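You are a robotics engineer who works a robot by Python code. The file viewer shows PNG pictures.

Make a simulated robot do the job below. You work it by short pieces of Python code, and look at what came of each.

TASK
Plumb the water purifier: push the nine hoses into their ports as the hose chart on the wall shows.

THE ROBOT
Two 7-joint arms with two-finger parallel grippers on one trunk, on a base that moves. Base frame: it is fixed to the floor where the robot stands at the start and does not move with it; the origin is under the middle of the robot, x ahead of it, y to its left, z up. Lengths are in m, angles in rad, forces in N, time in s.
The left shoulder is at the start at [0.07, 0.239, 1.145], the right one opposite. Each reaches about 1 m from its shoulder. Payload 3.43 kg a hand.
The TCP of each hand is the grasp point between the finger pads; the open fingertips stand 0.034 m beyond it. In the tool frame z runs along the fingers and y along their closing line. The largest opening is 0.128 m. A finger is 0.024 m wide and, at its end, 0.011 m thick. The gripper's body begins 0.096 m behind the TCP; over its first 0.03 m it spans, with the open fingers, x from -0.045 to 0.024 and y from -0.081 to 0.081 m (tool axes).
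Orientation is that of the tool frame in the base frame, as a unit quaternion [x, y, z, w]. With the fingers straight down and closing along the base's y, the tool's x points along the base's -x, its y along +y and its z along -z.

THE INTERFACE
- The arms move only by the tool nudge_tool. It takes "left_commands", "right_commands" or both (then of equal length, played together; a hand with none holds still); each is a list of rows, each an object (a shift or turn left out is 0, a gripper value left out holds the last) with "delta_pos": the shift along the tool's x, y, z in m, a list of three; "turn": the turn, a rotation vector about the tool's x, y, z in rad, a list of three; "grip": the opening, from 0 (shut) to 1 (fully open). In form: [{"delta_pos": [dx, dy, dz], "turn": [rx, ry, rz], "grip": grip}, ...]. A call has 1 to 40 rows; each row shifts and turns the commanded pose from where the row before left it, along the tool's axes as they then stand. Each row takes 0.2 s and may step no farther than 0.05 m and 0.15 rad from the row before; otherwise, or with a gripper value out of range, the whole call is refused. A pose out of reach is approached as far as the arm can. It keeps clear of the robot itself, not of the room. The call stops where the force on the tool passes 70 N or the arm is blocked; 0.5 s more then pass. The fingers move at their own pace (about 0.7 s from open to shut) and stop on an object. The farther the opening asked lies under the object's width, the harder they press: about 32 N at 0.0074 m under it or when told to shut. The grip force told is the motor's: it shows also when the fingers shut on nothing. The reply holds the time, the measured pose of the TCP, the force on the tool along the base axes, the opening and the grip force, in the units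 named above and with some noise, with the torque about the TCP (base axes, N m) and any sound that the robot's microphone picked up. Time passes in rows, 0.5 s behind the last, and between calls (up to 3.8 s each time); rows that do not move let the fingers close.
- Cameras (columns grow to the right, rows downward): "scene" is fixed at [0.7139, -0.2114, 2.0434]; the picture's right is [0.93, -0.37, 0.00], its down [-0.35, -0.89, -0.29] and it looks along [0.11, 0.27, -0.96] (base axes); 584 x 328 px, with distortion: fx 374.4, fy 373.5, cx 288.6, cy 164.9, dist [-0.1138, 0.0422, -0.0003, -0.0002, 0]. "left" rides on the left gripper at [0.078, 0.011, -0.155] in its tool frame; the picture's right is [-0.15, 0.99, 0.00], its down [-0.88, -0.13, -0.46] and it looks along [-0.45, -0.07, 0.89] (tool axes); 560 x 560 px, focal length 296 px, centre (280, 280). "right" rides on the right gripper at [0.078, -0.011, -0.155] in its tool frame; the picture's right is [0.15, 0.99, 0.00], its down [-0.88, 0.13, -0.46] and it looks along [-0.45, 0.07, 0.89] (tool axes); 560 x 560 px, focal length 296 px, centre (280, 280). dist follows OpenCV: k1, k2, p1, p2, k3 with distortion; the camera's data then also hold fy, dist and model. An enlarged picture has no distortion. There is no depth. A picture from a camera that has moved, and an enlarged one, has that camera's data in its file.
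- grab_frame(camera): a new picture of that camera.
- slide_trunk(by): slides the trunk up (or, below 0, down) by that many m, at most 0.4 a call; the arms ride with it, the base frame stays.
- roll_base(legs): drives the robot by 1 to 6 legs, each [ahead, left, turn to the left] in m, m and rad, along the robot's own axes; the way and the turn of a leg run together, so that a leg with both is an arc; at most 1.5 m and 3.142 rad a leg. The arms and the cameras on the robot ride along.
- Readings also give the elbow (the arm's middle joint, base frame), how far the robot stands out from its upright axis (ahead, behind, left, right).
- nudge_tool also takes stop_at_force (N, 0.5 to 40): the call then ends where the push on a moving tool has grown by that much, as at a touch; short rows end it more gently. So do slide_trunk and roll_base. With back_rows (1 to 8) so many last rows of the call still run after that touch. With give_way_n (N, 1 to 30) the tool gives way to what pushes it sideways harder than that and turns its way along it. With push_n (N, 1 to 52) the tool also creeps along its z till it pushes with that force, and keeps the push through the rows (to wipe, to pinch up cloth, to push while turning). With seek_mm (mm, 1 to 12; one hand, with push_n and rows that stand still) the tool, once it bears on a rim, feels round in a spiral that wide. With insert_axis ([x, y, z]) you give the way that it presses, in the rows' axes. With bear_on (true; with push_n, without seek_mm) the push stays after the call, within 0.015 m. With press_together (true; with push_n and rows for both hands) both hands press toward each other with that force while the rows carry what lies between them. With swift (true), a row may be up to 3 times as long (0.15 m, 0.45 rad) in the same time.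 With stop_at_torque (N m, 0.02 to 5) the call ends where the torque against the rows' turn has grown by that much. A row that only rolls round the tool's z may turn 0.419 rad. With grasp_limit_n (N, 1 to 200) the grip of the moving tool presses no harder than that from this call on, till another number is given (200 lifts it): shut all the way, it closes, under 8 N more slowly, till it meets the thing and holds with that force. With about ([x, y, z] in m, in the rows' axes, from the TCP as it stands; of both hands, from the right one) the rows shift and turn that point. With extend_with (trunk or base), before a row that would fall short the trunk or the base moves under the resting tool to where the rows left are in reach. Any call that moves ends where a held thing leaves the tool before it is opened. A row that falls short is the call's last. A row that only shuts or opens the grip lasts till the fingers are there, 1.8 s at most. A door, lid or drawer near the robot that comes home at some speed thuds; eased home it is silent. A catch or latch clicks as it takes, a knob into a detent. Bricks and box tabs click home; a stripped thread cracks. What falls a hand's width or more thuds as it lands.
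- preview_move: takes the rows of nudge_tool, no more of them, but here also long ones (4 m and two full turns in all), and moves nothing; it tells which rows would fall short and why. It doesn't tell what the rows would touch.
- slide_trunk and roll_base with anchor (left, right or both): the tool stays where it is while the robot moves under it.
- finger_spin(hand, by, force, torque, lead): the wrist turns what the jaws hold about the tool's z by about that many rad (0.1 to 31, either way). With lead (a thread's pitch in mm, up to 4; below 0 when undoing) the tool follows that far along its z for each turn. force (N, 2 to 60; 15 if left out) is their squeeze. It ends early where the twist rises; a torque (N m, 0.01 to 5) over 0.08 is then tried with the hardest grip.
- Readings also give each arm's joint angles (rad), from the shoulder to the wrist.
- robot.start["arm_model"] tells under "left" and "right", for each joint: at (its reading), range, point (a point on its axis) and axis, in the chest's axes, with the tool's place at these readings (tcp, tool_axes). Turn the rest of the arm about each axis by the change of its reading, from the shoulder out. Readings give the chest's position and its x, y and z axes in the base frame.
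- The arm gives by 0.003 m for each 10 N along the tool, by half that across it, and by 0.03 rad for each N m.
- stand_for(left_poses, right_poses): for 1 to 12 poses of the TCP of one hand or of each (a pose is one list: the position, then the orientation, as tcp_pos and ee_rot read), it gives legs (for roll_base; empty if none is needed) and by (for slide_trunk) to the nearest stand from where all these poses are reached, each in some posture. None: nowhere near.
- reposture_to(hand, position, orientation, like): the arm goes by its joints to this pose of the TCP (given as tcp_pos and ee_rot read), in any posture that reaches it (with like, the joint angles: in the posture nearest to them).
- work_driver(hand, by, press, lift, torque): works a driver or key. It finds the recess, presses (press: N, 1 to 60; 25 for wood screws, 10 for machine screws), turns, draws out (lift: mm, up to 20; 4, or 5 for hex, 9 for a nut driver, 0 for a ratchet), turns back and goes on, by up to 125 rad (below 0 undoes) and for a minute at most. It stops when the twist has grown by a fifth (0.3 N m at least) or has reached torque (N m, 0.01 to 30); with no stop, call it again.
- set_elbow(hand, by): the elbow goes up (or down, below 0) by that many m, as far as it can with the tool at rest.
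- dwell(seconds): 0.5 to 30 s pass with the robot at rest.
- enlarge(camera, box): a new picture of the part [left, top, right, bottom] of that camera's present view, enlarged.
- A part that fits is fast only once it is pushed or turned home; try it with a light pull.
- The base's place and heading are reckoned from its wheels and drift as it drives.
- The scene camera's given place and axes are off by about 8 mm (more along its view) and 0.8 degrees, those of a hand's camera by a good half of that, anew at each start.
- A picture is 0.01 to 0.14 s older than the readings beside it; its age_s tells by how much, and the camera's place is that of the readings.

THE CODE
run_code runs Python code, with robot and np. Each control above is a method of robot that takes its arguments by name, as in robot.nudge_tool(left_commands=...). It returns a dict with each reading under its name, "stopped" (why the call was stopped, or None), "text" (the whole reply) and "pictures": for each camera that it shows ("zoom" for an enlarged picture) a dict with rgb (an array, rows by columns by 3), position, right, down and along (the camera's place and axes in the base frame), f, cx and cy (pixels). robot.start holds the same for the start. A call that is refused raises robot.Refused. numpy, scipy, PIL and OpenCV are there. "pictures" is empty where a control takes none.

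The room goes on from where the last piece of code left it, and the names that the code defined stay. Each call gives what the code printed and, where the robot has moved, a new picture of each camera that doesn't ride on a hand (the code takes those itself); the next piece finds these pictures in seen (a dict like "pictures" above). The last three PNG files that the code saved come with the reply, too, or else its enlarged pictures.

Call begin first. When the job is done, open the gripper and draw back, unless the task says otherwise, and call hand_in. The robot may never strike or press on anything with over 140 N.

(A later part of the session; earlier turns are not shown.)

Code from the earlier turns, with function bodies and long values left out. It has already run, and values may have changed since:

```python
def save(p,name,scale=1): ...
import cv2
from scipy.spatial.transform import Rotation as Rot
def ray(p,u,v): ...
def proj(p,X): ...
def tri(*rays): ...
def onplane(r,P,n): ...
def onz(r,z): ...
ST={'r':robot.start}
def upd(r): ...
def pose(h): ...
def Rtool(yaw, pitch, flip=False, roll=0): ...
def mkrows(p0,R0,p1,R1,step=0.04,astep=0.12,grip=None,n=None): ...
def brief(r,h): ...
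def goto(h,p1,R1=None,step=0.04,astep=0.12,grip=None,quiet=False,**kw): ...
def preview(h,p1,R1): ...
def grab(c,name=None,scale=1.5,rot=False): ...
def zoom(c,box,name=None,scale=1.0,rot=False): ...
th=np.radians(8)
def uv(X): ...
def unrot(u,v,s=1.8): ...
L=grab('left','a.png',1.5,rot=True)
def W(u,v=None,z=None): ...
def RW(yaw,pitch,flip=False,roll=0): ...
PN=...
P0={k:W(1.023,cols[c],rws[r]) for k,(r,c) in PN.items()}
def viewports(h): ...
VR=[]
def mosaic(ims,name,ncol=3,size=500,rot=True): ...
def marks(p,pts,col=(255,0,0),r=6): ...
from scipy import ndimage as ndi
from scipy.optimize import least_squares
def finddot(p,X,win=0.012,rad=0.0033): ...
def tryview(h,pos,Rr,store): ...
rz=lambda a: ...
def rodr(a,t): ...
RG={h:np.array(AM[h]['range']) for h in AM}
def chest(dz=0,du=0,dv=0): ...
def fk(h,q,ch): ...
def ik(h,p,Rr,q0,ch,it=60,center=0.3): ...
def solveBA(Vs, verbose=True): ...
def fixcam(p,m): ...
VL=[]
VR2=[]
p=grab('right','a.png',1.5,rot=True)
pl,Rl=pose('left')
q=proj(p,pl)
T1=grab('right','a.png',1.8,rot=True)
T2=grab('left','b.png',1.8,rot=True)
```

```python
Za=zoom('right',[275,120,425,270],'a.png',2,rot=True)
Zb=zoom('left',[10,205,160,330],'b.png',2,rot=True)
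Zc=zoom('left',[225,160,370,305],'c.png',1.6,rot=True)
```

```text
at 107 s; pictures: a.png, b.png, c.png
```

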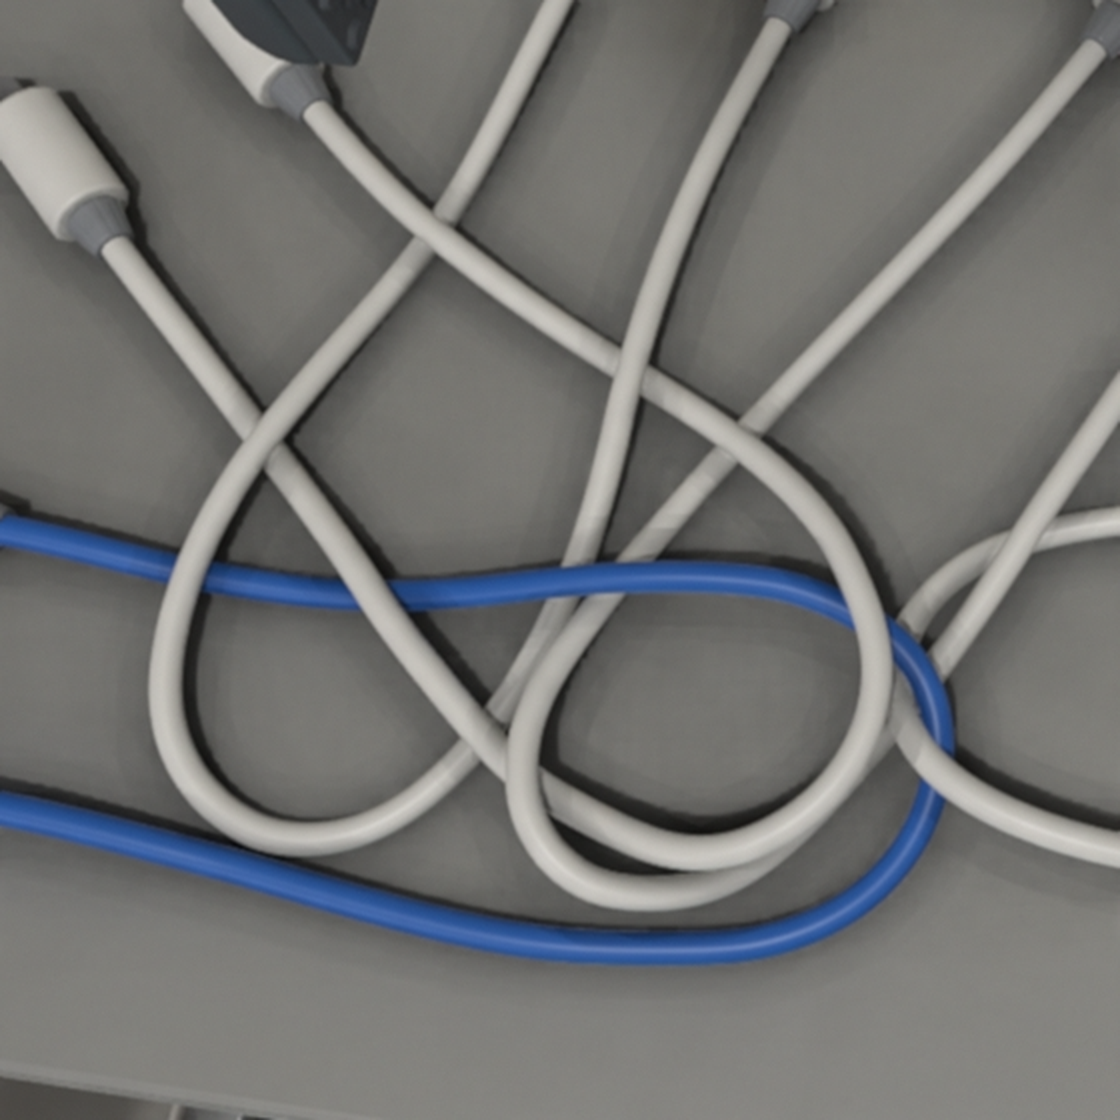

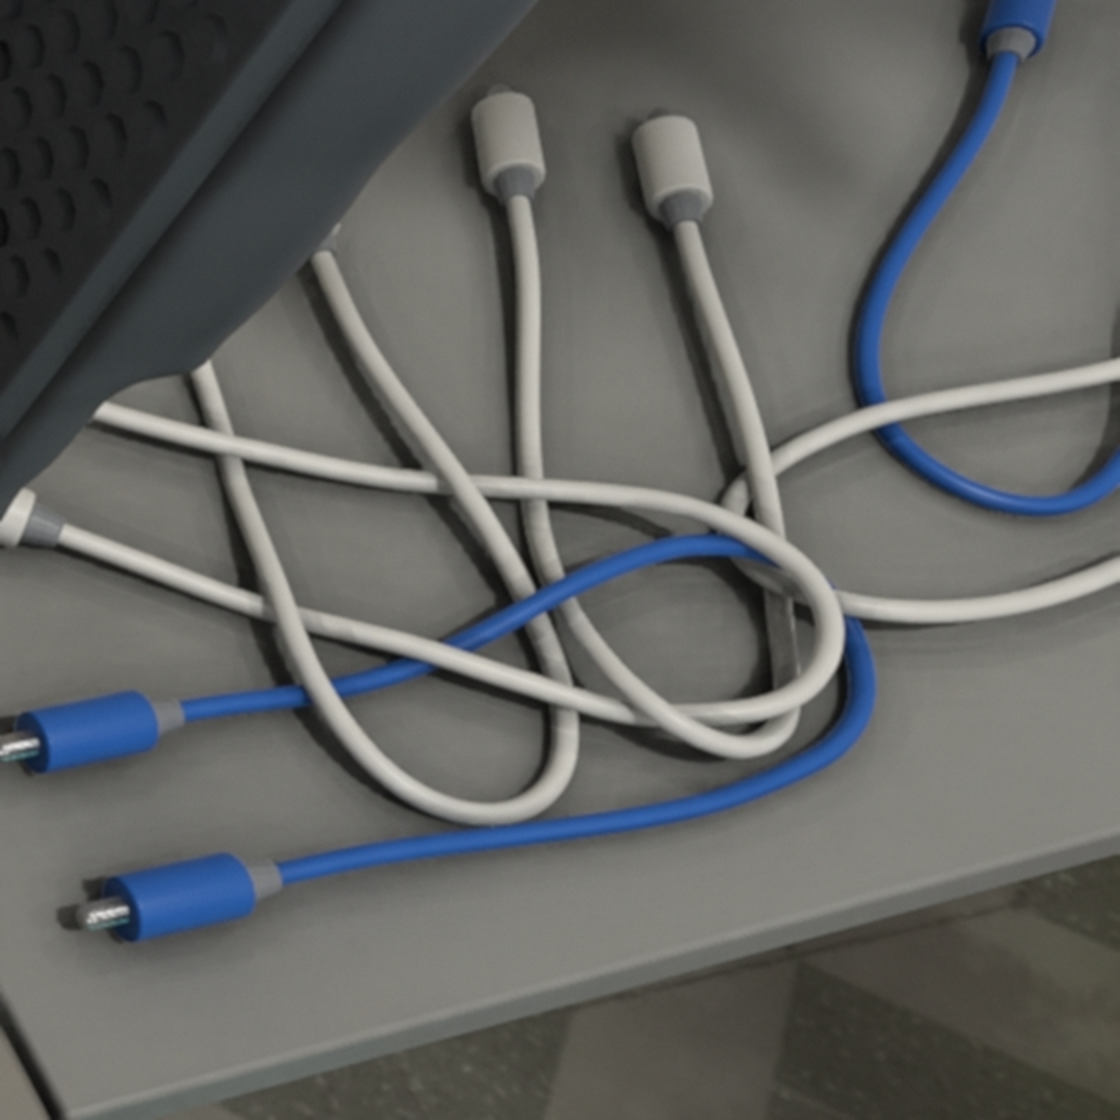

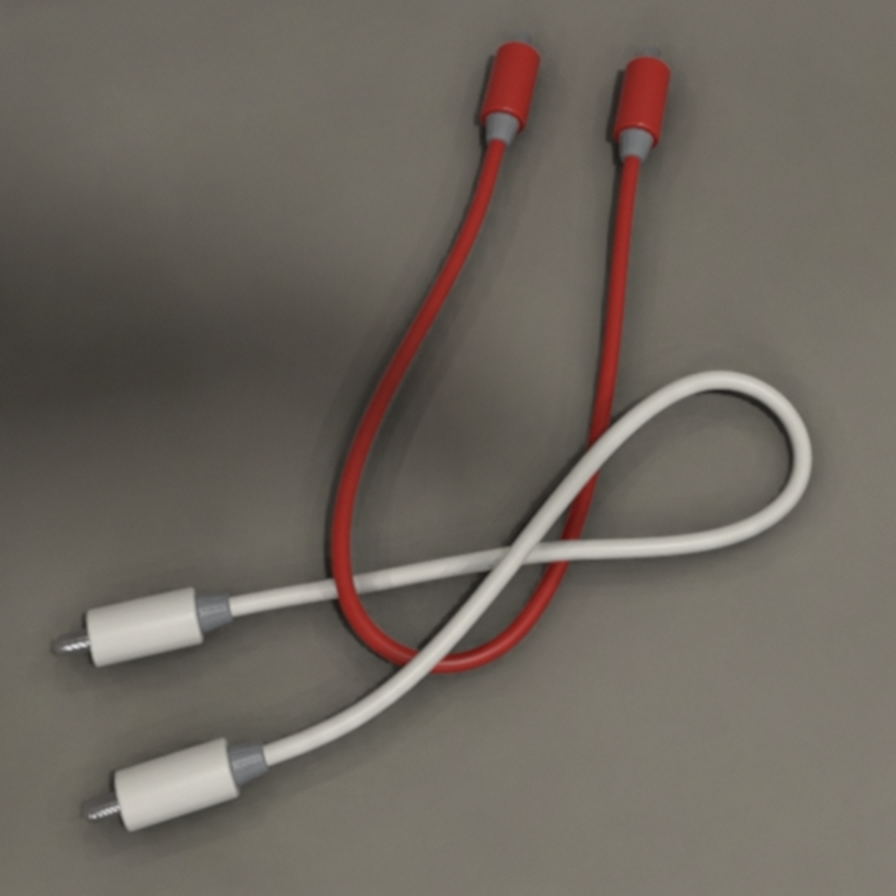

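```python
def solveBA2(groups):
    Vs=[(v,g) for g,G in enumerate(groups) for v in G if len(v['dots'])>7]; hs=['left','right']
    def ports(x,g):
        Rg=Rot.from_rotvec([0,0,x[3]+(x[7] if g else 0)]); cv={1:0,2:-0.085,3:-0.17,4:-0.25,5:-0.335,6:-0.42}
        o=x[:3]+(x[4:7]*[1,1,0] if g else 0)
        return {k:W(o+Rg.apply([0,cv[c],(r-1)*0.07])) for k,(r,c) in PN.items()}
    def res(x):
        Pp=[ports(x,0),ports(x,1)]; out=[]
        for v,g in Vs:
            i=hs.index(v['h']); m=x[8+6*i:14+6*i]; p=fixcam(v['zoom'],m)
            for k,q in v['dots'].items():
                d=(Pp[g][k]-p['position'])@p['along']; out+=list((proj(p,Pp[g][k])-q)*d/p['f']*1000)
        for i in range(2): out+=list(x[8+6*i:11+6*i]/0.003*1.5)+list(x[11+6*i:14+6*i]/0.006*1.5)
        return np.array(out)
    x0=np.r_[1.013,0.036,0.876,0.01,np.zeros(16)]
    s=least_squares(res,x0,loss='soft_l1',f_scale=0.5,x_scale=0.001)
    print('grid',s.x[:8]); print(s.x[8:].reshape(2,6)*1000)
    r_=res(s.x);i=0
    for v,g in Vs:
        n=2*len(v['dots']);e=r_[i:i+n].reshape(-1,2);i+=n;print(v['h'],g,len(e),'mean',e.mean(0).round(2),'sd',e.std(0).round(2))
    return ports(s.x,0),{h:s.x[8+6*i:14+6*i] for i,h in enumerate(hs)},s.x
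PP,MOUNT,xg=solveBA2([VL+VR2,VR])
def cam(p,h): return fixcam(p,MOUNT[h])
ims=[];FZ={}
for h in ['left','right']:
    pt,Rt=pose(h); w=ST['r'][h+'_width']
    p=grab(h)
    for sy in (-1,1):
        C=[pt+Rt.apply([sx*0.012,sy*w/2,0.034]) for sx in(-1,1)]
        q=proj(p,(C[0]+C[1])/2); z=zoom(h,[q[0]-28,q[1]-28,q[0]+28,q[1]+28]); FZ[h,sy]=(z,C)
        zc=cam(z,h); zc['rgb']=marks(z,C,(255,0,0),4); zc['rgb']=np.clip(zc['rgb']*1.6,0,255).astype(np.uint8); ims.append(marks(zc,C,(0,255,0),4))
mosaic(ims,'a.png',ncol=2,size=560,rot=False)
```

```text
grid [ 1.0126  0.0356  0.878   0.0099 -0.0005 -0.0003  0.073  -0.0032]
[[-2.142  -0.825   0.7507  5.3604  4.2291  8.6011]
 [-1.4324 -4.0459 -3.9505  1.0535 -2.6896  1.5727]]
left 0 15 mean [ 0.05 -0.14] sd [0.22 0.11]
left 0 12 mean [-0.24  0.11] sd [0.23 0.11]
left 0 13 mean [-0.01 -0.33] sd [0.13 0.08]
left 0 15 mean [-0.37 -0.55] sd [0.19 0.25]
left 0 10 mean [0.19 0.39] sd [0.06 0.35]
left 0 16 mean [ 0.31 -0.82] sd [0.22 0.09]
left 0 18 mean [-0.26  0.94] sd [0.21 0.21]
left 0 15 mean [0.15 0.24] sd [0.13 0.15]
left 0 10 mean [0.21 0.03] sd [0.07 0.05]
left 0 12 mean [0.01 0.25] sd [0.09 0.12]
right 0 10 mean [-0.01  0.8 ] sd [0.23 0.17]
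right 0 14 mean [ 0.71 -0.55] sd [0.26 0.27]
right 0 13 mean [-0.64  0.67] sd [0.31 0.26]
right 1 14 mean [-0.2  0.7] sd [0.07 0.08]
right 1 16 mean [ 1.36 -0.11] sd [0.2  0.25]
right 1 13 mean [0.11 0.22] sd [0.06 0.02]
right 1 15 mean [0.72 0.87] sd [0.17 0.28]
right 1 14 mean [-0.13  0.08] sd [0.21 0.17]
right 1 17 mean [-0.14 -0.24] sd [0.18 0.2 ]
right 1 12 mean [-0.29  0.1 ] sd [0.08 0.16]
right 1 16 mean [ 0.01 -1.19] sd [0.08 0.1 ]
right 1 17 mean [-0.29 -1.06] sd [0.37 0.58]
right 1 14 mean [-0.01 -1.21] sd [0.1  0.15]
right 1 9 mean [-0.86  1.08] sd [0.08 0.22]
at 107 s; pictures: a.png
```

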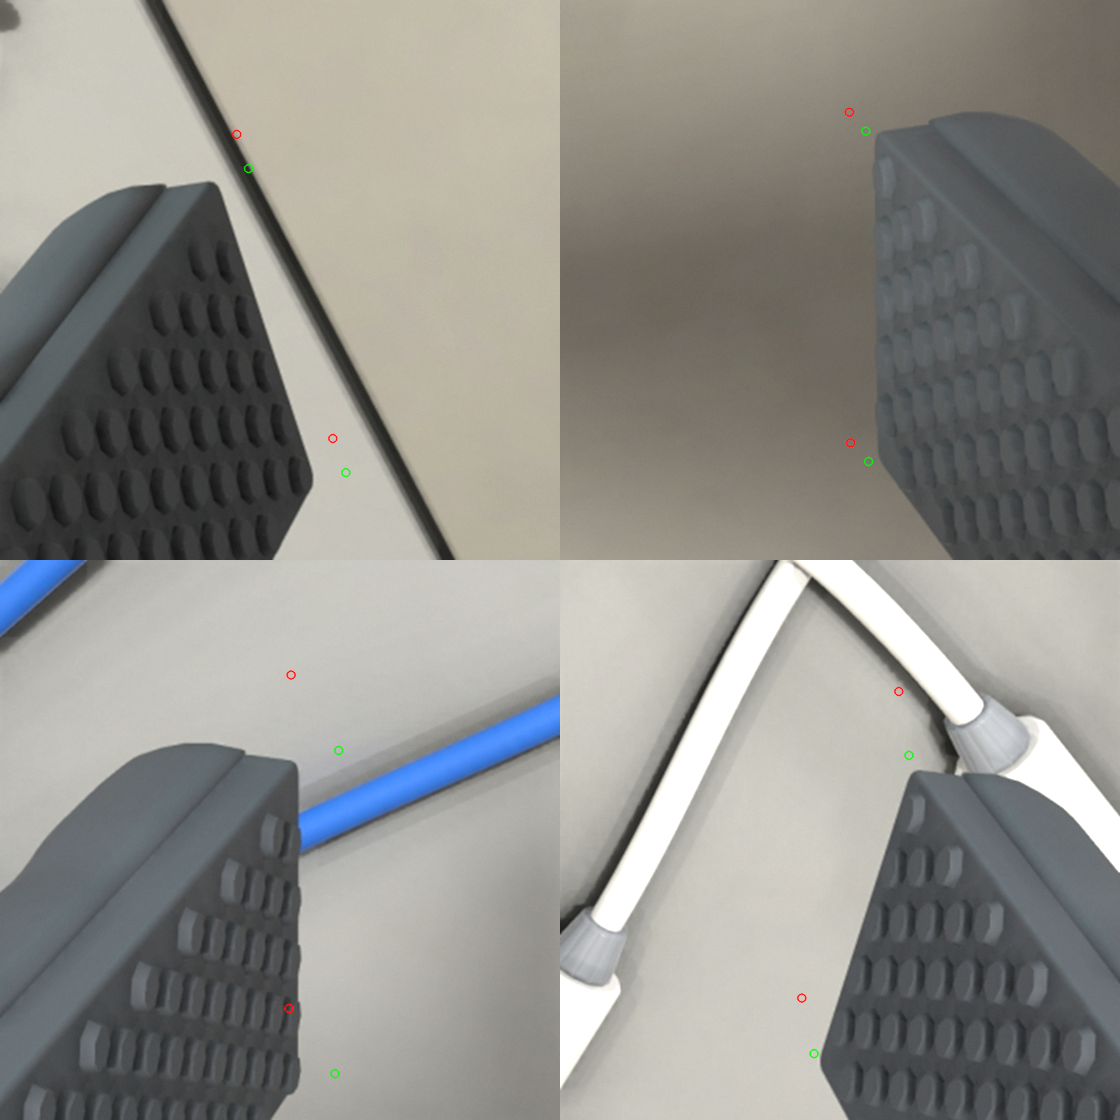

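```python
FO={('left',-1):[(315,482),(216,180)],('left',1):[(318,462),(315,131)],('right',-1):[(298,530),(298,202)],('right',1):[(259,503),(353,209)]}
def solveBA3(groups):
    Vs=[(v,g) for g,G in enumerate(groups) for v in G if len(v['dots'])>7]; hs=['left','right']
    def ports(x,g):
        Rg=Rot.from_rotvec([0,0,x[3]+(x[7] if g else 0)]); cv={1:0,2:-0.085,3:-0.17,4:-0.25,5:-0.335,6:-0.42}
        o=x[:3]+(x[4:7]*[1,1,0] if g else 0)
        return {k:W(o+Rg.apply([0,cv[c],(r-1)*0.07])) for k,(r,c) in PN.items()}
    def res(x):
        Pp=[ports(x,0),ports(x,1)]; out=[]
        for v,g in Vs:
            i=hs.index(v['h']); m=x[8+6*i:14+6*i]; p=fixcam(v['zoom'],m)
            for k,q in v['dots'].items():
                d=(Pp[g][k]-p['position'])@p['along']; out+=list((proj(p,Pp[g][k])-q)*d/p['f']*1000)
        for i in range(2): out+=list(x[8+6*i:11+6*i]/0.003*1.5)+list(x[11+6*i:14+6*i]/0.006*1.5)
        for (h,sy),(z,C) in FZ.items():
            i=hs.index(h); p=fixcam(z,x[8+6*i:14+6*i]); Rt=pose(h)[1]
            for X,q in zip(C,FO[h,sy]):
                X=X+Rt.apply([0,sy*x[20],x[21]]); out+=list((proj(p,X)-q)*0.2/p['f']*1000*5)
        out+=[x[21]*1000*2]
        return np.array(out)
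    x0=np.r_[1.013,0.036,0.876,0.01,np.zeros(18)]
    s=least_squares(res,x0,loss='soft_l1',f_scale=1.0,x_scale=0.001)
    print('grid',s.x[:8]); print(s.x[8:20].reshape(2,6)*1000,s.x[20:]*1000)
    r_=res(s.x);i=0
    print([r_[i:(i:=i+2*len(v['dots']))].reshape(-1,2).mean(0).round(1).tolist() for v,g in Vs]); print(r_[-17:]/5)
    return ports(s.x,0),{h:s.x[8+6*i:14+6*i] for i,h in enumerate(hs)},s.x
PP,MOUNT,xg=solveBA3([VL+VR2,VR])
# hose lengths and plug heights
def ur(u,v,s): return (560-u/s-0.5/1,560-v/s-0.5/1)
def pix(u,v,s): return (559.5-(u+0.5)/s,559.5-(v+0.5)/s)
cZa,cZb,cZc,cT1,cT2=cam(Za,'right'),cam(Zb,'left'),cam(Zc,'left'),cam(T1,'right'),cam(T2,'left')
for a,b in [((1097,42),(686,222)),((777,20),(322,253)),((114,243),(62,533))]:
    X,e=tri(ray(cZa,*pix(*a,2)),ray(cZb,*pix(*b,2)));print(uv(X),e)
for a,b in [((1097,42),(518,198))]:
    X,e=tri(ray(cZa,*pix(*a,2)),ray(cZb,*pix(*b,2)));print(uv(X),e)
for a,b in [((105,758),(737,660)),((216,711),(790,603)),((241,649),(765,564))]:
    X,e=tri(ray(cT1,*pix(*a,1.8)),ray(cT2,*pix(*b,1.8)));print(uv(X),e)
```

```text
grid [ 1.0131  0.0358  0.8778  0.0075 -0.0001 -0.0003  0.0038 -0.0041]
[[-0.7686 -1.1132  0.7695  5.0293  1.4174  9.0138]
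 [ 0.4123 -5.0962 -4.1027 -0.906  -6.3708  2.1766]] [ 1.3596 -0.4501]
[[0.3, -0.2], [-0.3, 0.1], [-0.1, -0.4], [-0.3, -0.4], [0.1, 0.7], [0.1, -1.0], [-0.4, 0.9], [0.1, 0.2], [-0.0, 0.0], [0.1, 0.1], [-0.2, 1.0], [0.8, -0.5], [-0.7, 0.8], [0.1, 0.7], [1.2, 0.1], [0.1, 0.3], [0.7, 1.1], [-0.2, 0.2], [-0.3, -0.3], [-0.7, -0.0], [-0.1, -0.9], [-0.5, -1.1], [-0.0, -1.0], [-0.8, 1.2]]
[ 0.0352 -0.0573 -0.0056 -0.1737  0.0877  0.1089  0.0955  0.0805  0.1149 -0.4618  0.1702 -0.1005  0.0175  0.2388  0.0809 -0.0266 -0.1801]
[ 0.8928 -0.1455  0.8415] [0.009152762610487902, 0.009152762610488118]
[ 0.9175 -0.0829  0.8087] [0.0004943457670525925, 0.0004943457670527791]
[0.8561 0.0223 0.8079] [8.73369064238645e-05, 8.733690642367602e-05]
[ 0.9222 -0.1427  0.8079] [0.0003991827279841291, 0.00039918272798408]
[0.7304 0.0839 0.7992] [0.0009092222034738068, 0.0009092222034737758]
[0.7636 0.0213 0.8109] [0.0007520361205146282, 0.0007520361205144577]
[0.8037 0.0216 0.8106] [0.0005492059847304963, 0.00054920598473055]
at 107 s; pictures: none, as the robot has not moved
```

```python
def pt(c,u,v,s,z=0.809): return uv(onz(ray(c,*pix(u,v,s)),z))
a=[pt(cZc,*q,1.6) for q in [(82,812),(123,801),(233,768),(267,754),(116,772),(131,831)]]
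print(np.array(a)); print([np.linalg.norm(a[i+1]-a[i]) for i in (0,1,2,4)])
def length(c,pts,s): 
    X=np.array([pt(c,*q,s,0.806) for q in pts]); return np.linalg.norm(np.diff(X,axis=0),axis=1).sum()
print('red',length(cZc,[(498,140),(470,230),(400,360),(355,460),(340,560),(360,620),(410,660),(460,665),(520,630),(565,545),(595,440),(615,300),(632,157)],1.6))
print('W5',length(cZc,[(267,754),(350,720),(430,655),(520,550),(600,450),(670,395),(730,380),(785,410),(803,460),(780,510),(700,540),(540,550),(400,575),(230,607)],1.6))
print('W4',length(cT1,[(705,668),(640,662),(560,649),(500,650),(468,665),(460,690),(475,715),(530,732),(620,732),(710,734)],1.8))
print('W3',length(cT1,[(508,535),(460,590),(410,640),(375,680),(368,715),(390,738),(425,735),(465,695),(510,625),(553,562)],1.8))
print('W2',length(cT1,[(385,513),(350,578),(305,632),(283,680),(295,715),(325,723),(360,703),(385,655),(400,590),(433,527)],1.8))
print('W1',length(cT1,[(272,582),(310,635),(350,690),(385,722),(420,726),(450,705),(452,665),(420,628),(360,588),(320,548)],1.8))
print('B1',length(cT1,[(241,649),(320,665),(400,661),(450,668),(470,700),(455,735),(400,749),(330,738),(216,711)],1.8))
print('B2',length(cT1,[(755,587),(700,632),(655,672),(615,698),(580,702),(555,675),(558,635),(600,603),(675,570),(700,555)],1.8))
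X=np.array([uv(onz(ray(L,*pix(*q,1.5)),0.806)) for q in [(186,582),(172,660),(172,700),(190,716),(212,705),(222,660),(217,577)]]);print('B3',np.linalg.norm(np.diff(X,axis=0),axis=1).sum())
```

```text
[[0.7754 0.3866 0.809 ]
 [0.7756 0.3771 0.809 ]
 [0.7769 0.3511 0.809 ]
 [0.7782 0.3428 0.809 ]
 [0.7828 0.378  0.809 ]
 [0.7683 0.376  0.809 ]]
[np.float64(0.009544893371313132), np.float64(0.026031047378298727), np.float64(0.008366595169915636), np.float64(0.014659394450287903)]
red 0.35160884966117756
W5 0.34659267713979375
W4 0.35103548105943755
W3 0.3559915336193506
W2 0.3478445356991151
W1 0.34194723517298736
B1 0.3486881227494845
B2 0.3414583088224254
B3 0.338758786238323
at 107 s; pictures: none, as the robot has not moved
```

```python
PR,PLn,STEM=0.0075,0.026,0.010
ZT=0.800
def axis(yaw,pit=0): # wall-frame deg -> base dir
    a=np.radians(yaw)+th;b=np.radians(pit); return np.array([np.cos(a)*np.cos(b),np.sin(a)*np.cos(b),np.sin(b)])
def yawpit(d): return np.degrees(np.arctan2(d[1],d[0])-th),np.degrees(np.arcsin(d[2]/np.linalg.norm(d)))
def projN(p,X):
    d=X-p['position']; z=d@p['along']; return np.c_[p['cx']+p['f']*(d@p['right'])/z,p['cy']+p['f']*(d@p['down'])/z]
def rim(c,d,r,n=32):
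    a=np.cross(d,[0.01,0.02,1]);a/=np.linalg.norm(a);b=np.cross(d,a);t=np.linspace(0,2*np.pi,n,endpoint=False)
    return c+r*(np.outer(np.cos(t),a)+np.outer(np.sin(t),b))
def hull(p,c,d,r=None,l=None):
    r=r or PR;l=l or PLn; b=0.0007
    q=projN(p,np.vstack([rim(c+d*l/2,d,r-b),rim(c-d*l/2,d,r-b),rim(c+d*(l/2-b),d,r),rim(c-d*(l/2-b),d,r)]))
    return q[cv2.convexHull(q.astype(np.float32),returnPoints=False)[:,0]]
def sdist(H,Q):
    E=np.roll(H,-1,0)-H; n=np.c_[E[:,1],-E[:,0]]; n/=np.linalg.norm(n,axis=1)[:,None]+1e-12
    if ((H.mean(0)-H)*n).sum()>0: n=-n
    return ((Q[:,None,:]-H[None])*n[None]).sum(2).max(1)
def bodymask(p,c,d,col,thr=None):
    a=cv2.GaussianBlur(p['rgb'].astype(np.float32),(0,0),0.8); s=p['f']/((c-p['position'])@p['along'])
    H=hull(p,c,d); m0=np.zeros(a.shape[:2],np.uint8); cv2.fillConvexPoly(m0,H.round().astype(np.int32),1)
    roi=ndi.distance_transform_edt(m0==0)<0.012*s
    sm=a.sum(2)+1
    if col=='blue': m=(a[...,2]-a[...,0])/sm>0.13
    elif col=='red': m=(a[...,0]-a[...,1])/sm>0.16
    else:
        g=a.mean(2)
        if thr is None:
            hi=np.percentile(g[ndi.binary_dilation(m0,iterations=int(0.003*s))],90); lo=np.median(g[roi&(m0==0)]); thr=lo+0.35*(hi-lo)
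        m=(g>thr)&((a[...,0]-a[...,2])/sm>np.median(((a[...,0]-a[...,2])/sm)[(g>thr)&roi])-0.018)
    m&=roi; k=max(3,int(0.0075*s)|1); K=cv2.getStructuringElement(cv2.MORPH_ELLIPSE,(k,k))
    mo=cv2.morphologyEx(m.astype(np.uint8),cv2.MORPH_OPEN,K); lab,n=ndi.label(mo)
    if n==0: return None
    i=1+np.argmax([((lab==j)&(m0>0)).sum() for j in range(1,n+1)])
    return (ndi.binary_dilation(lab==i,iterations=max(1,int(0.002*s)))&m).astype(np.uint8)
def contour(m):
    cs,_=cv2.findContours(m,cv2.RETR_EXTERNAL,cv2.CHAIN_APPROX_NONE); c=max(cs,key=len)
    h=cv2.convexHull(c)[:,0,:].astype(float); out=[]
    for a,b in zip(h,np.roll(h,-1,0)):
        n=max(1,int(np.linalg.norm(b-a))); out+=list(a+(b-a)*np.arange(n)[:,None]/n)
    out=np.array(out); return out[np.linspace(0,len(out)-1,100).astype(int)]
def fitplug(ps,c,d,col,fixz=None,free_size=False,thr=None):
    for it in range(2):
        Q=[contour(bodymask(p,c,d,col,thr)) for p in ps]; y0,p0=yawpit(d)
        def unp(x):
            if fixz is not None: return np.r_[x[0]/1e3,x[1]/1e3,fixz],axis(x[3],0)
            return x[:3]/1e3,axis(x[3],x[4])
        def res(x):
            cc,dd=unp(x); r,l=(x[5]/1e3,x[6]/1e3) if free_size else (PR,PLn)
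            return np.concatenate([(sdist(hull(p,cc,dd,r,l),q)+0.4)*((cc-p['position'])@p['along'])/p['f']*1e3 for p,q in zip(ps,Q)]+[(x-x0)*0.002])
        x0=np.r_[c*1e3,y0,p0,PR*1e3,PLn*1e3]
        s=least_squares(res,x0,loss='soft_l1',f_scale=0.25,diff_step=None,x_scale=1.0,max_nfev=40)
        c,d=unp(s.x)
    return dict(c=c,d=d,rms=float(np.sqrt(np.mean(res(s.x)**2))),size=s.x[5:],Q=Q)
def drawplug(p,c,d,Q=None,a=None,col=(255,0,255)):
    a=p['rgb'].copy() if a is None else a
    def poly(q,col): cv2.polylines(a,[(q*16).round().astype(np.int32)],True,col,1,cv2.LINE_AA,4)
    poly(hull(p,c,d),col); poly(hull(p,c+d*(PLn+STEM)/2,d,0.003,STEM),(255,255,0)); poly(projN(p,rim(c-d*PLn/2,d,PR)),col)
    if Q is not None:
        for q in Q: cv2.circle(a,(int(q[0]),int(q[1])),1,(0,255,0),-1)
    return a
def zoomat(h,X,half=0.035):
    p=cam(grab(h),h); q=proj(p,X); w=max(half*p['f']/((X-p['position'])@p['along']),20)
    x0=int(np.clip(q[0]-w,0,560-2*w));y0=int(np.clip(q[1]-w,0,560-2*w))
    return cam(zoom(h,[x0,y0,x0+int(2*w),y0+int(2*w)]),h)
def guess(c,back,front,s,z=0.8075):
    a=onz(ray(c,*pix(*back,s)),z);b=onz(ray(c,*pix(*front,s)),z); return (a+b)/2,(b-a)/np.linalg.norm(b-a)
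PG={}
PG['P1a']=guess(cT1,(263,572),(247,547),1.8);PG['P2a']=guess(cT1,(391,503),(403,476),1.8);PG['P2b']=guess(cT1,(438,518),(448,491),1.8)
PG['P3a']=guess(cT1,(514,526),(531,501),1.8);PG['P3b']=guess(cT1,(559,553),(574,528),1.8);PG['P4a']=guess(cT1,(718,670),(753,673),1.8);PG['P4b']=guess(cT1,(724,736),(765,739),1.8)
PG['B1a']=guess(cT1,(231,646),(193,641),1.8);PG['B1b']=guess(cT1,(205,708),(163,704),1.8);PG['B2b']=guess(cT1,(761,581),(786,565),1.8)
ims=[]
for k in ['P3b','P4a','B1a']:
    c,d=PG[k]; z=zoomat('right',c); f=fitplug([z],c,d,'blue' if k[0]=='B' else 'white',fixz=0.8075,free_size=True)
    print(k,uv(f['c']),yawpit(f['d']),f['rms'],f['size']); ims.append(drawplug(z,f['c'],f['d'],f['Q'][0]))
mosaic(ims,'a.png')
```

```text
P3b [ 0.9219 -0.1888  0.8075] (np.float64(-28.224308282794077), np.float64(0.0)) 0.25878678520788784 [ 6.9147 23.4127]
P4a [ 0.8383 -0.308   0.8075] (np.float64(-86.47439552086483), np.float64(0.0)) 0.22256565801178027 [ 6.6652 23.4838]
B1a [0.8057 0.0445 0.8075] (np.float64(88.5212888291877), np.float64(0.0)) 0.22146308359372577 [ 7.0137 23.571 ]
at 107 s; pictures: a.png
```

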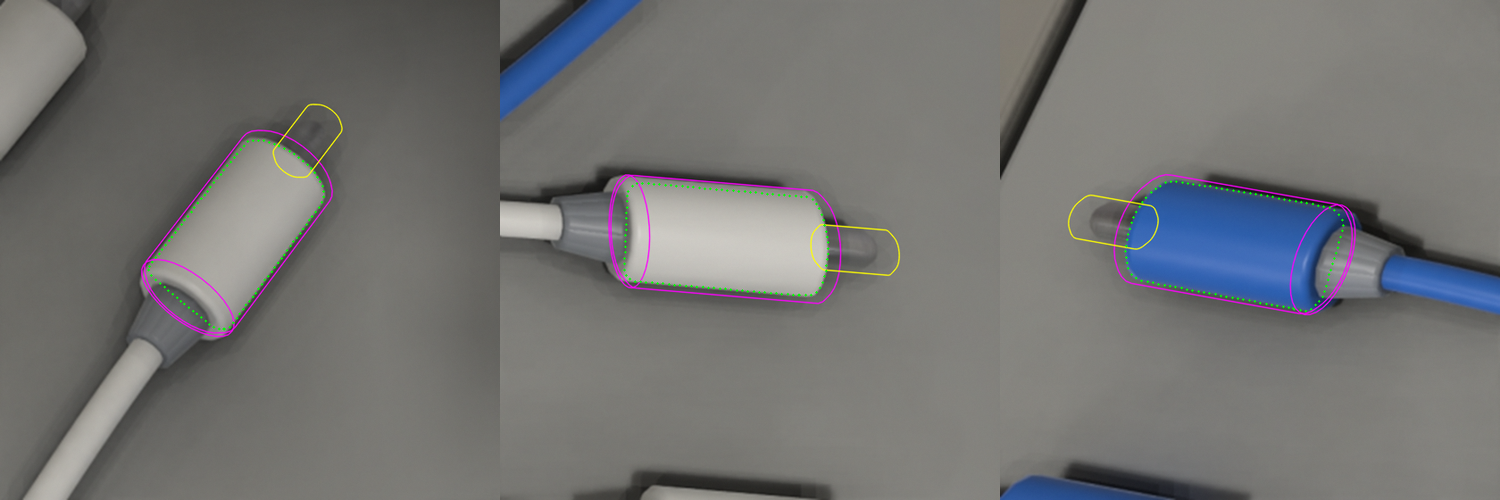

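```python
PR,PLn,STEM=0.007,0.0255,0.009
def rawcontour(m):
    cs,_=cv2.findContours(m,cv2.RETR_EXTERNAL,cv2.CHAIN_APPROX_NONE); c=max(cs,key=len)[:,0,:].astype(float)
    return c[np.linspace(0,len(c)-1,130).astype(int)]
def fitplug(ps,c,d,col,fixz=None,free_size=False,thr=None,occ=None,plane=None):
    for it in range(3):
        Q=[]
        for p in ps:
            q=rawcontour(bodymask(p,c,d,col,thr)); s=p['f']/((c-p['position'])@p['along'])
            rr=projN(p,np.vstack([rim(c-d*PLn/2,d,0.0052),rim(c-d*(PLn/2+0.012),d,0.004)])); Hr=rr[cv2.convexHull(rr.astype(np.float32),returnPoints=False)[:,0]]
            if it>0: q=q[sdist(Hr,q)>0.0012*s]
            if occ is not None: q=q[~occ(p,q)]
            Q.append(q)
        y0,p0=yawpit(d)
        def unp(x):
            if fixz is not None: return np.r_[x[0]/1e3,x[1]/1e3,fixz],axis(x[3],0)
            return x[:3]/1e3,axis(x[3],x[4])
        def res(x):
            cc,dd=unp(x); r,l=(x[5]/1e3,x[6]/1e3) if free_size else (PR,PLn)
            return np.concatenate([(sdist(hull(p,cc,dd,r,l),q)+0.4)*((cc-p['position'])@p['along'])/p['f']*1e3 for p,q in zip(ps,Q)]+[(x-x0)*0.002])
        x0=np.r_[c*1e3,y0,p0,PR*1e3,PLn*1e3]
        s=least_squares(res,x0,loss='soft_l1',f_scale=0.2,x_scale=1.0,max_nfev=40)
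        c,d=unp(s.x)
    return dict(c=c,d=d,rms=float(np.sqrt(np.mean(res(s.x)**2))),size=s.x[5:],Q=Q)
AL=42
def grasp_pose(c,d,clear=0.0007,al=None,margin=0.002):
    al=al or AL; yaw,_=yawpit(d); Rr=RW(yaw,al); dh=axis(yaw)
    Lc=c+dh*(PLn/2-margin-0.024*np.cos(np.radians(al))); Lc[2]=ZT+clear
    return Lc-Rr.apply([0.012,0,0.034]),Rr
def fine(h,p,Rr,tol=0.0005,n=3,**kw):
    for i in range(n):
        r=goto(h,p,Rr,quiet=True,**kw); pp,RR=pose(h)
        if r['stopped'] or (np.linalg.norm(pp-p)<tol and (RR*Rr.inv()).magnitude()<0.008): break
    return r
def margin(h):
    q=np.array(ST['r'][h+'_joint angles']); return np.minimum(q-RG[h][:,0],RG[h][:,1]-q).round(2)
goto('right',W(0.72,-0.58,1.12),RW(10,25))
c,d=PG['B2b']; p,Rr=grasp_pose(c,d); print(uv(c),yawpit(d))
print(preview('left',p+[0,0,0.25],Rr))
goto('left',p+[0,0,0.25],Rr,grip=0.27)
print(preview('left',p,Rr))
goto('left',p+[0,0,0.06],Rr); print(margin('left'))
z=zoomat('left',c); f=fitplug([z],c,d,'blue',fixz=0.807,free_size=True);print(uv(f['c']),yawpit(f['d']),f['rms'],f['size'])
mosaic([grab('left')['rgb'],drawplug(z,f['c'],f['d'],f['Q'][0])],'a.png',2,600)
```

```text
right t 110.2 pos [0.7949, -0.4749, 1.1175] F [-0.6, 0.2, 0.3] T [-0.01, -0.03, 0.03] w 0.1281 gf 0.0 stop None
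   err mm [ 1.1866 -0.7492 -2.5   ] deg [0.6841 0.1892 0.078 ]
[ 0.917  -0.3447  0.8075] (np.float64(-51.4197705482692), np.float64(-2.4417349455549257e-13))
every row is in reach
left t 114.7 pos [0.9423, -0.1991, 1.0833] F [0.3, 0.5, 0.2] T [-0.01, -0.01, -0.03] w 0.0346 gf 0.0 stop None
   err mm [ 1.4746  0.2984 -0.6965] deg [ 0.3324 -0.2694  0.0719]
every row is in reach
left t 116.4 pos [0.9389, -0.1996, 0.8956] F [0.1, 0.2, 0.3] T [-0.01, -0.01, -0.01] w 0.0346 gf 0.1 stop None
   err mm [-1.9254 -0.2016  1.6035] deg [-0.2028 -0.0563 -0.0195]
[1.39 0.63 0.78 1.01 1.66 1.31 2.41]
Traceback (most recent call last):
  File "code26", line 44, in <module>
    z=zoomat('left',c); f=fitplug([z],c,d,'blue',fixz=0.807,free_size=True);print(uv(f['c']),yawpit(f['d']),f['rms'],f['size'])
                          ~~~~~~~^^^^^^^^^^^^^^^^^^^^^^^^^^^^^^^^^^^^^^^^^^
  File "code26", line 10, in fitplug
    q=rawcontour(bodymask(p,c,d,col,thr)); s=p['f']/((c-p['position'])@p['along'])
                 ~~~~~~~~^^^^^^^^^^^^^^^
  File "code25", line 32, in bodymask
    m&=roi; k=max(3,int(0.0075*s)|1); K=cv2.getStructuringElement(cv2.MORPH_ELLIPSE,(k,k))
                                        ~~~~~~~~~~~~~~~~~~~~~~~~~^^^^^^^^^^^^^^^^^^^^^^^^^
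cv2.error: OpenCV(4.12.0) /io/opencv/modules/core/src/alloc.cpp:73: error: (-4:Insufficient memory) Failed to allocate 106422177122222641 bytes in function 'OutOfMemoryError'
at 116 s; pictures: scene, 216_zoom.png
```

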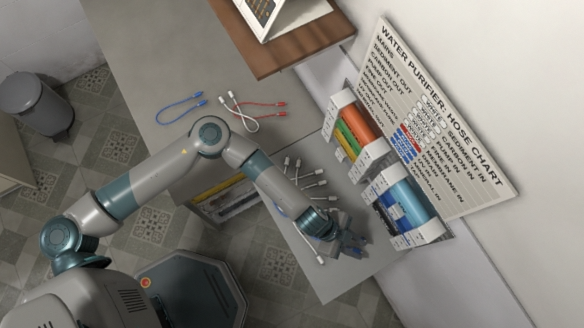

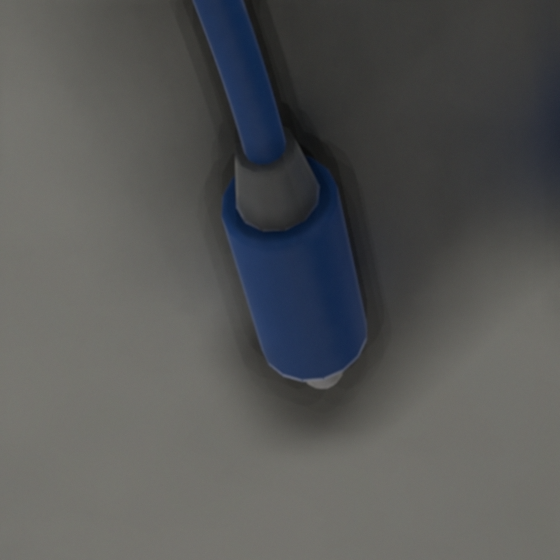

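```python
def fitplug(ps,c,d,col,fixz=None,free_size=False,thr=None,occ=None,prior=0.01):
    c=np.array(c,float)
    for it in range(3):
        Q=[];SS=[]
        for p in ps:
            q=rawcontour(bodymask(p,c,d,col,thr)); s=p['f']/((c-p['position'])@p['along'])
            rr=projN(p,np.vstack([rim(c-d*PLn/2,d,0.0052),rim(c-d*(PLn/2+0.012),d,0.004)])); Hr=rr[cv2.convexHull(rr.astype(np.float32),returnPoints=False)[:,0]]
            if it>0: q=q[sdist(Hr,q)>0.0010*s]
            if occ is not None: q=q[~occ(p,q)]
            Q.append(q);SS.append(s)
        y0,p0=yawpit(d); c0=c.copy()
        def unp(x):
            if fixz is not None: return np.r_[c0[:2]+x[:2]/1e3,fixz],axis(y0+x[3],0)
            return c0+x[:3]/1e3,axis(y0+x[3],p0+x[4])
        def res(x):
            cc,dd=unp(x); r,l=(PR+x[5]/1e3,PLn+x[6]/1e3) if free_size else (PR,PLn)
            return np.concatenate([(sdist(hull(p,cc,dd,r,l),q)+0.4)/s*1e3 for p,q,s in zip(ps,Q,SS)]+[x*prior*(20 if it==0 else 1)*np.array([.2,.2,.2,1,1,5,5])])
        s=least_squares(res,np.zeros(7)+1e-2,loss='soft_l1',f_scale=0.2,max_nfev=60,jac=lambda x:np.array([(res(x+e*0.02)-res(x-e*0.02))/0.04 for e in np.eye(7)]).T)
        c,d=unp(s.x)
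    return dict(c=c,d=d,rms=float(np.sqrt(np.mean(res(s.x)**2))),size=s.x[5:]+[PR*1e3,PLn*1e3],Q=Q)
c,d=PG['B2b']
z=zoomat('left',c); f=fitplug([z],c,d,'blue',fixz=0.807,free_size=True);print(uv(f['c']),yawpit(f['d']),f['rms'],f['size'])
mosaic([grab('left')['rgb'],drawplug(z,f['c'],f['d'],f['Q'][0])],'a.png',2,600)
```

```text
[ 0.9174 -0.3424  0.807 ] (np.float64(-49.14553110290789), np.float64(0.0)) 0.16392467774729585 [ 6.9916 25.5   ]
at 116 s; pictures: a.png
```

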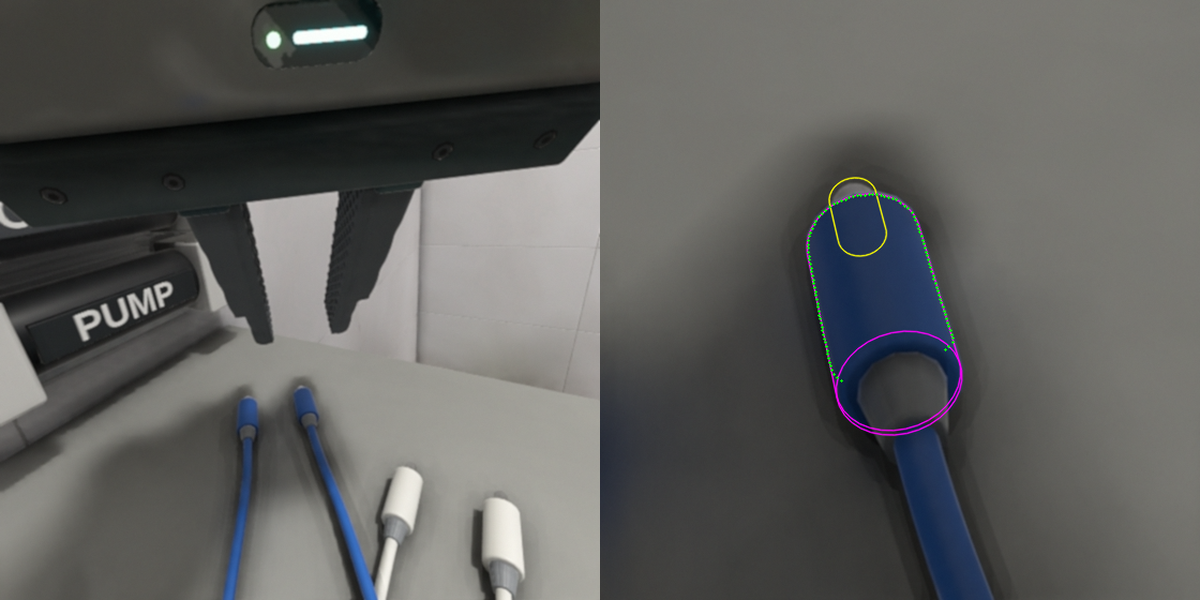

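```python
def rel(h,dW,n=None,step=0.02,grip=None,**kw):
    # straight shift, base-frame vector
    p0,R0=pose(h); dW=np.array(dW,float)
    n=n or int(max(1,np.ceil(np.linalg.norm(dW)/step)))
    rows=mkrows(p0,R0,p0+dW,R0,grip=grip,n=n)
    return upd(robot.nudge_tool(**{h+'_commands':rows},**kw))
def setgrip(h,g,**kw): return upd(robot.nudge_tool(**{h+'_commands':[{'grip':g}]},**kw))
def lowest(h):
    p,Rr=pose(h); return p+Rr.apply([0.012,0,0.034])
p,Rr=grasp_pose(f['c'],f['d'],clear=0.005)
r=fine('left',p,Rr,step=0.015); brief(r,'left'); print((pose('left')[0]-p)*1000, lowest('left'))
r=rel('left',[0,0,-0.009],n=12,stop_at_force=3); brief(r,'left'); print(lowest('left'))
r=upd(robot.dwell(seconds=0.5)); print(r['left_mean force'],lowest('left'))
z=zoomat('left',f['c']);f2=fitplug([z],f['c'],f['d'],'blue',fixz=0.807);print(uv(f2['c']),yawpit(f2['d']),f2['rms'])
mosaic([grab('left')['rgb'],drawplug(z,f2['c'],f2['d'],f2['Q'][0])],'a.png',2,600)
```

```text
left t 119.1 pos [0.9404, -0.1998, 0.8384] F [-0.5, 0.9, 0.5] T [0.02, 0.01, -0.02] w 0.0346 gf 0.1 stop None
[ 0.0289 -2.1317  0.1035] [ 0.951  -0.2088  0.8051]
left t 121.7 pos [0.9415, -0.1986, 0.833] F [-0.5, 0.8, 1.7] T [0.02, 0.0, -0.02] w 0.0346 gf 0.0 stop stopped in row 11 (left hand): the force on the tool changed by as much as was asked; the commanded pose now lies on the row's line, as far along as the tool got
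[ 0.952  -0.2075  0.7997]
[-0.15, 0.54, 1.04] [ 0.9521 -0.2076  0.7997]
[ 0.9177 -0.342   0.807 ] (np.float64(-48.7632070241341), np.float64(0.0)) 0.3136207102126504
at 122 s; pictures: scene, a.png
```

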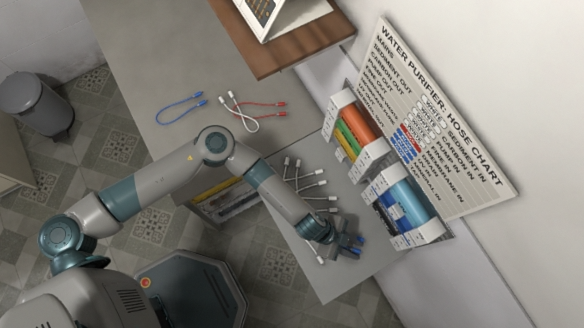

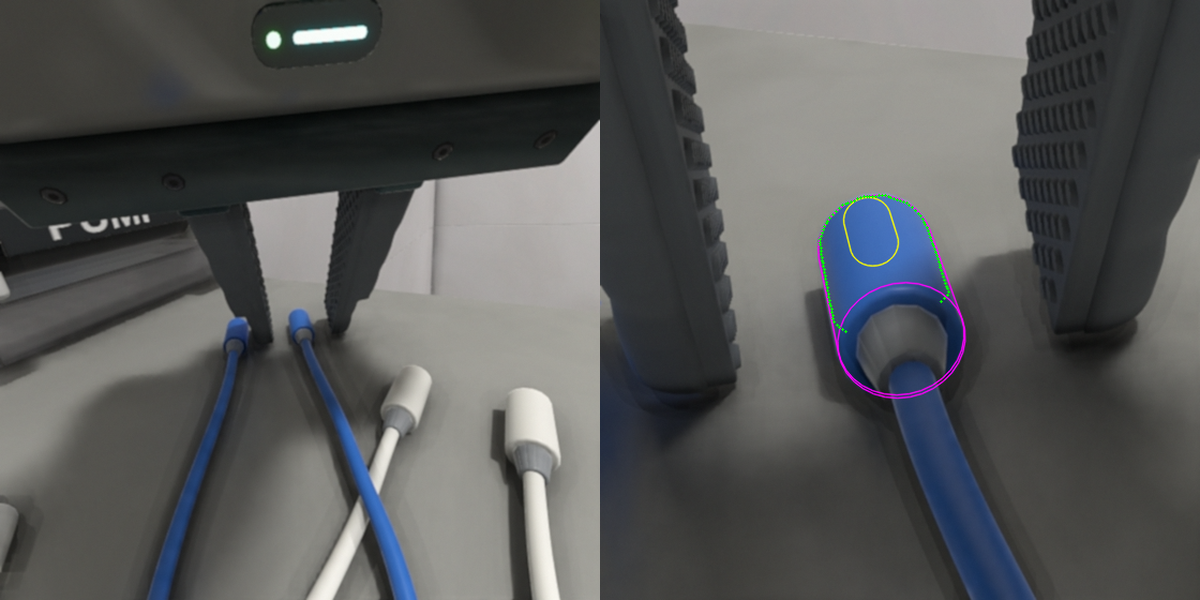

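```python
r=rel('left',[0,0,0.0008]); print(lowest('left'))
r=setgrip('left',0.0); brief(r,'left'); print(lowest('left'))
pT,RT=pose('left'); cg=RT.inv().apply(f2['c']-pT); dg=RT.inv().apply(f2['d']); print('in tool',cg,dg)
r=rel('left',[0,0,0.05],step=0.01); brief(r,'left')
def inhand(h,cg,dg,col,**kw):
    pT,RT=pose(h); c=pT+RT.apply(cg); d=RT.apply(dg); z=zoomat(h,c,0.03); f=fitplug([z],c,d,col,**kw)
    return RT.inv().apply(f['c']-pT),RT.inv().apply(f['d']),f,drawplug(z,f['c'],f['d'],f['Q'][0])
cg2,dg2,f3,im=inhand('left',cg*[1,0,1],dg*[1,0,1],'blue'); print(cg2,dg2,f3['rms'],yawpit(f3['d']))
mosaic([grab('left')['rgb'],im],'a.png',2,600)
```

```text
[ 0.9521 -0.2074  0.8002]
left t 123.4 pos [0.9411, -0.1986, 0.8335] F [0.5, 0.2, 0.2] T [-0.02, 0.04, -0.05] w 0.012 gf 32.0 stop None
[ 0.9517 -0.2075  0.8002]
in tool [0.0031 0.0005 0.0328] [-0.7442  0.0038  0.6679]
left t 124.9 pos [0.9396, -0.1995, 0.8842] F [0.1, -0.9, -0.8] T [-0.02, -0.01, 0.01] w 0.012 gf 32.2 stop None
[-0.0106 -0.0003  0.0603] [-0.6589  0.0299  0.7517] 0.5150732769963328 (np.float64(-47.2093255236642), np.float64(-6.844450373359419))
at 125 s; pictures: scene, a.png
```

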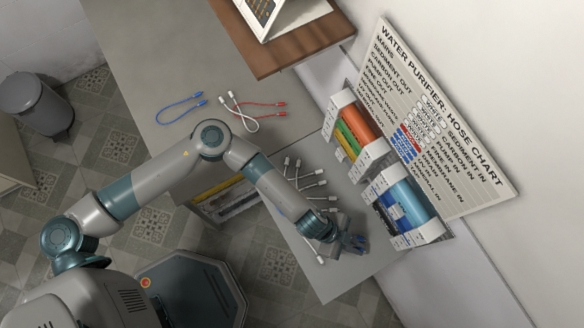

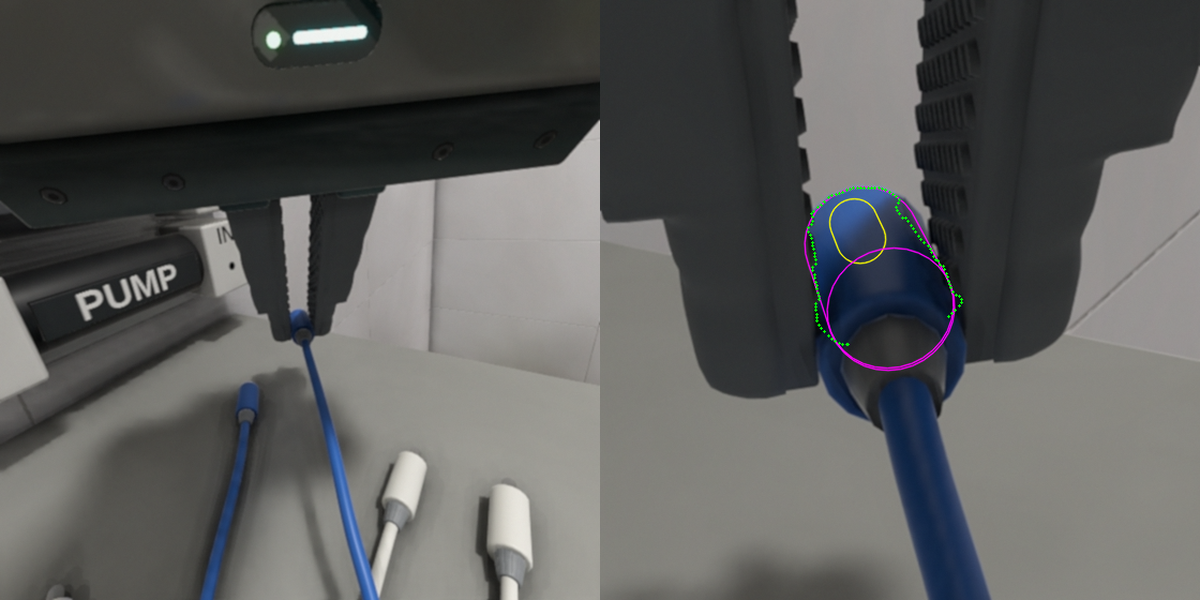

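```python
p0,R0=pose('left')
r=goto('left',W(0.88,-0.30,1.0),RW(-20,AL),step=0.015,astep=0.06)
print(preview('right',W(0.84,-0.52,1.02),RW(65,45)))
goto('right',W(0.84,-0.52,1.02),RW(65,45))
pT,RT=pose('left'); c=pT+RT.apply(cg*[1,0,1]); d=RT.apply(dg*[1,0,1])
z=zoomat('right',c,0.04)
mosaic([grab('right')['rgb'],drawplug(z,c,d)],'a.png',2,700)
```

```text
left t 127.4 pos [0.9151, -0.1725, 1.0007] F [-0.1, -0.4, 0.6] T [-0.05, -0.03, -0.02] w 0.012 gf 32.5 stop None
   err mm [1.9122 2.1081 0.7   ] deg [ 0.0301  0.1288 -0.544 ]
right hand would fall short: row 3, 4, 5, 6 (row 3: joint 7 at its end (1 is at the shoulder); short by 0.004 m and 0.035 rad; another posture of the arm reaches the last pose; with extend_with the robot looks for a place from which the rows are in reach)
right t 129.8 pos [0.8457, -0.4367, 1.0702] F [0.0, 0.0, -0.2] T [0.0, -0.03, -0.01] w 0.1281 gf 0.0 stop None
   err mm [-58.4952 -38.666   50.2   ] deg [ -7.8497   8.09   -28.8189]
at 130 s; pictures: scene, a.png
```

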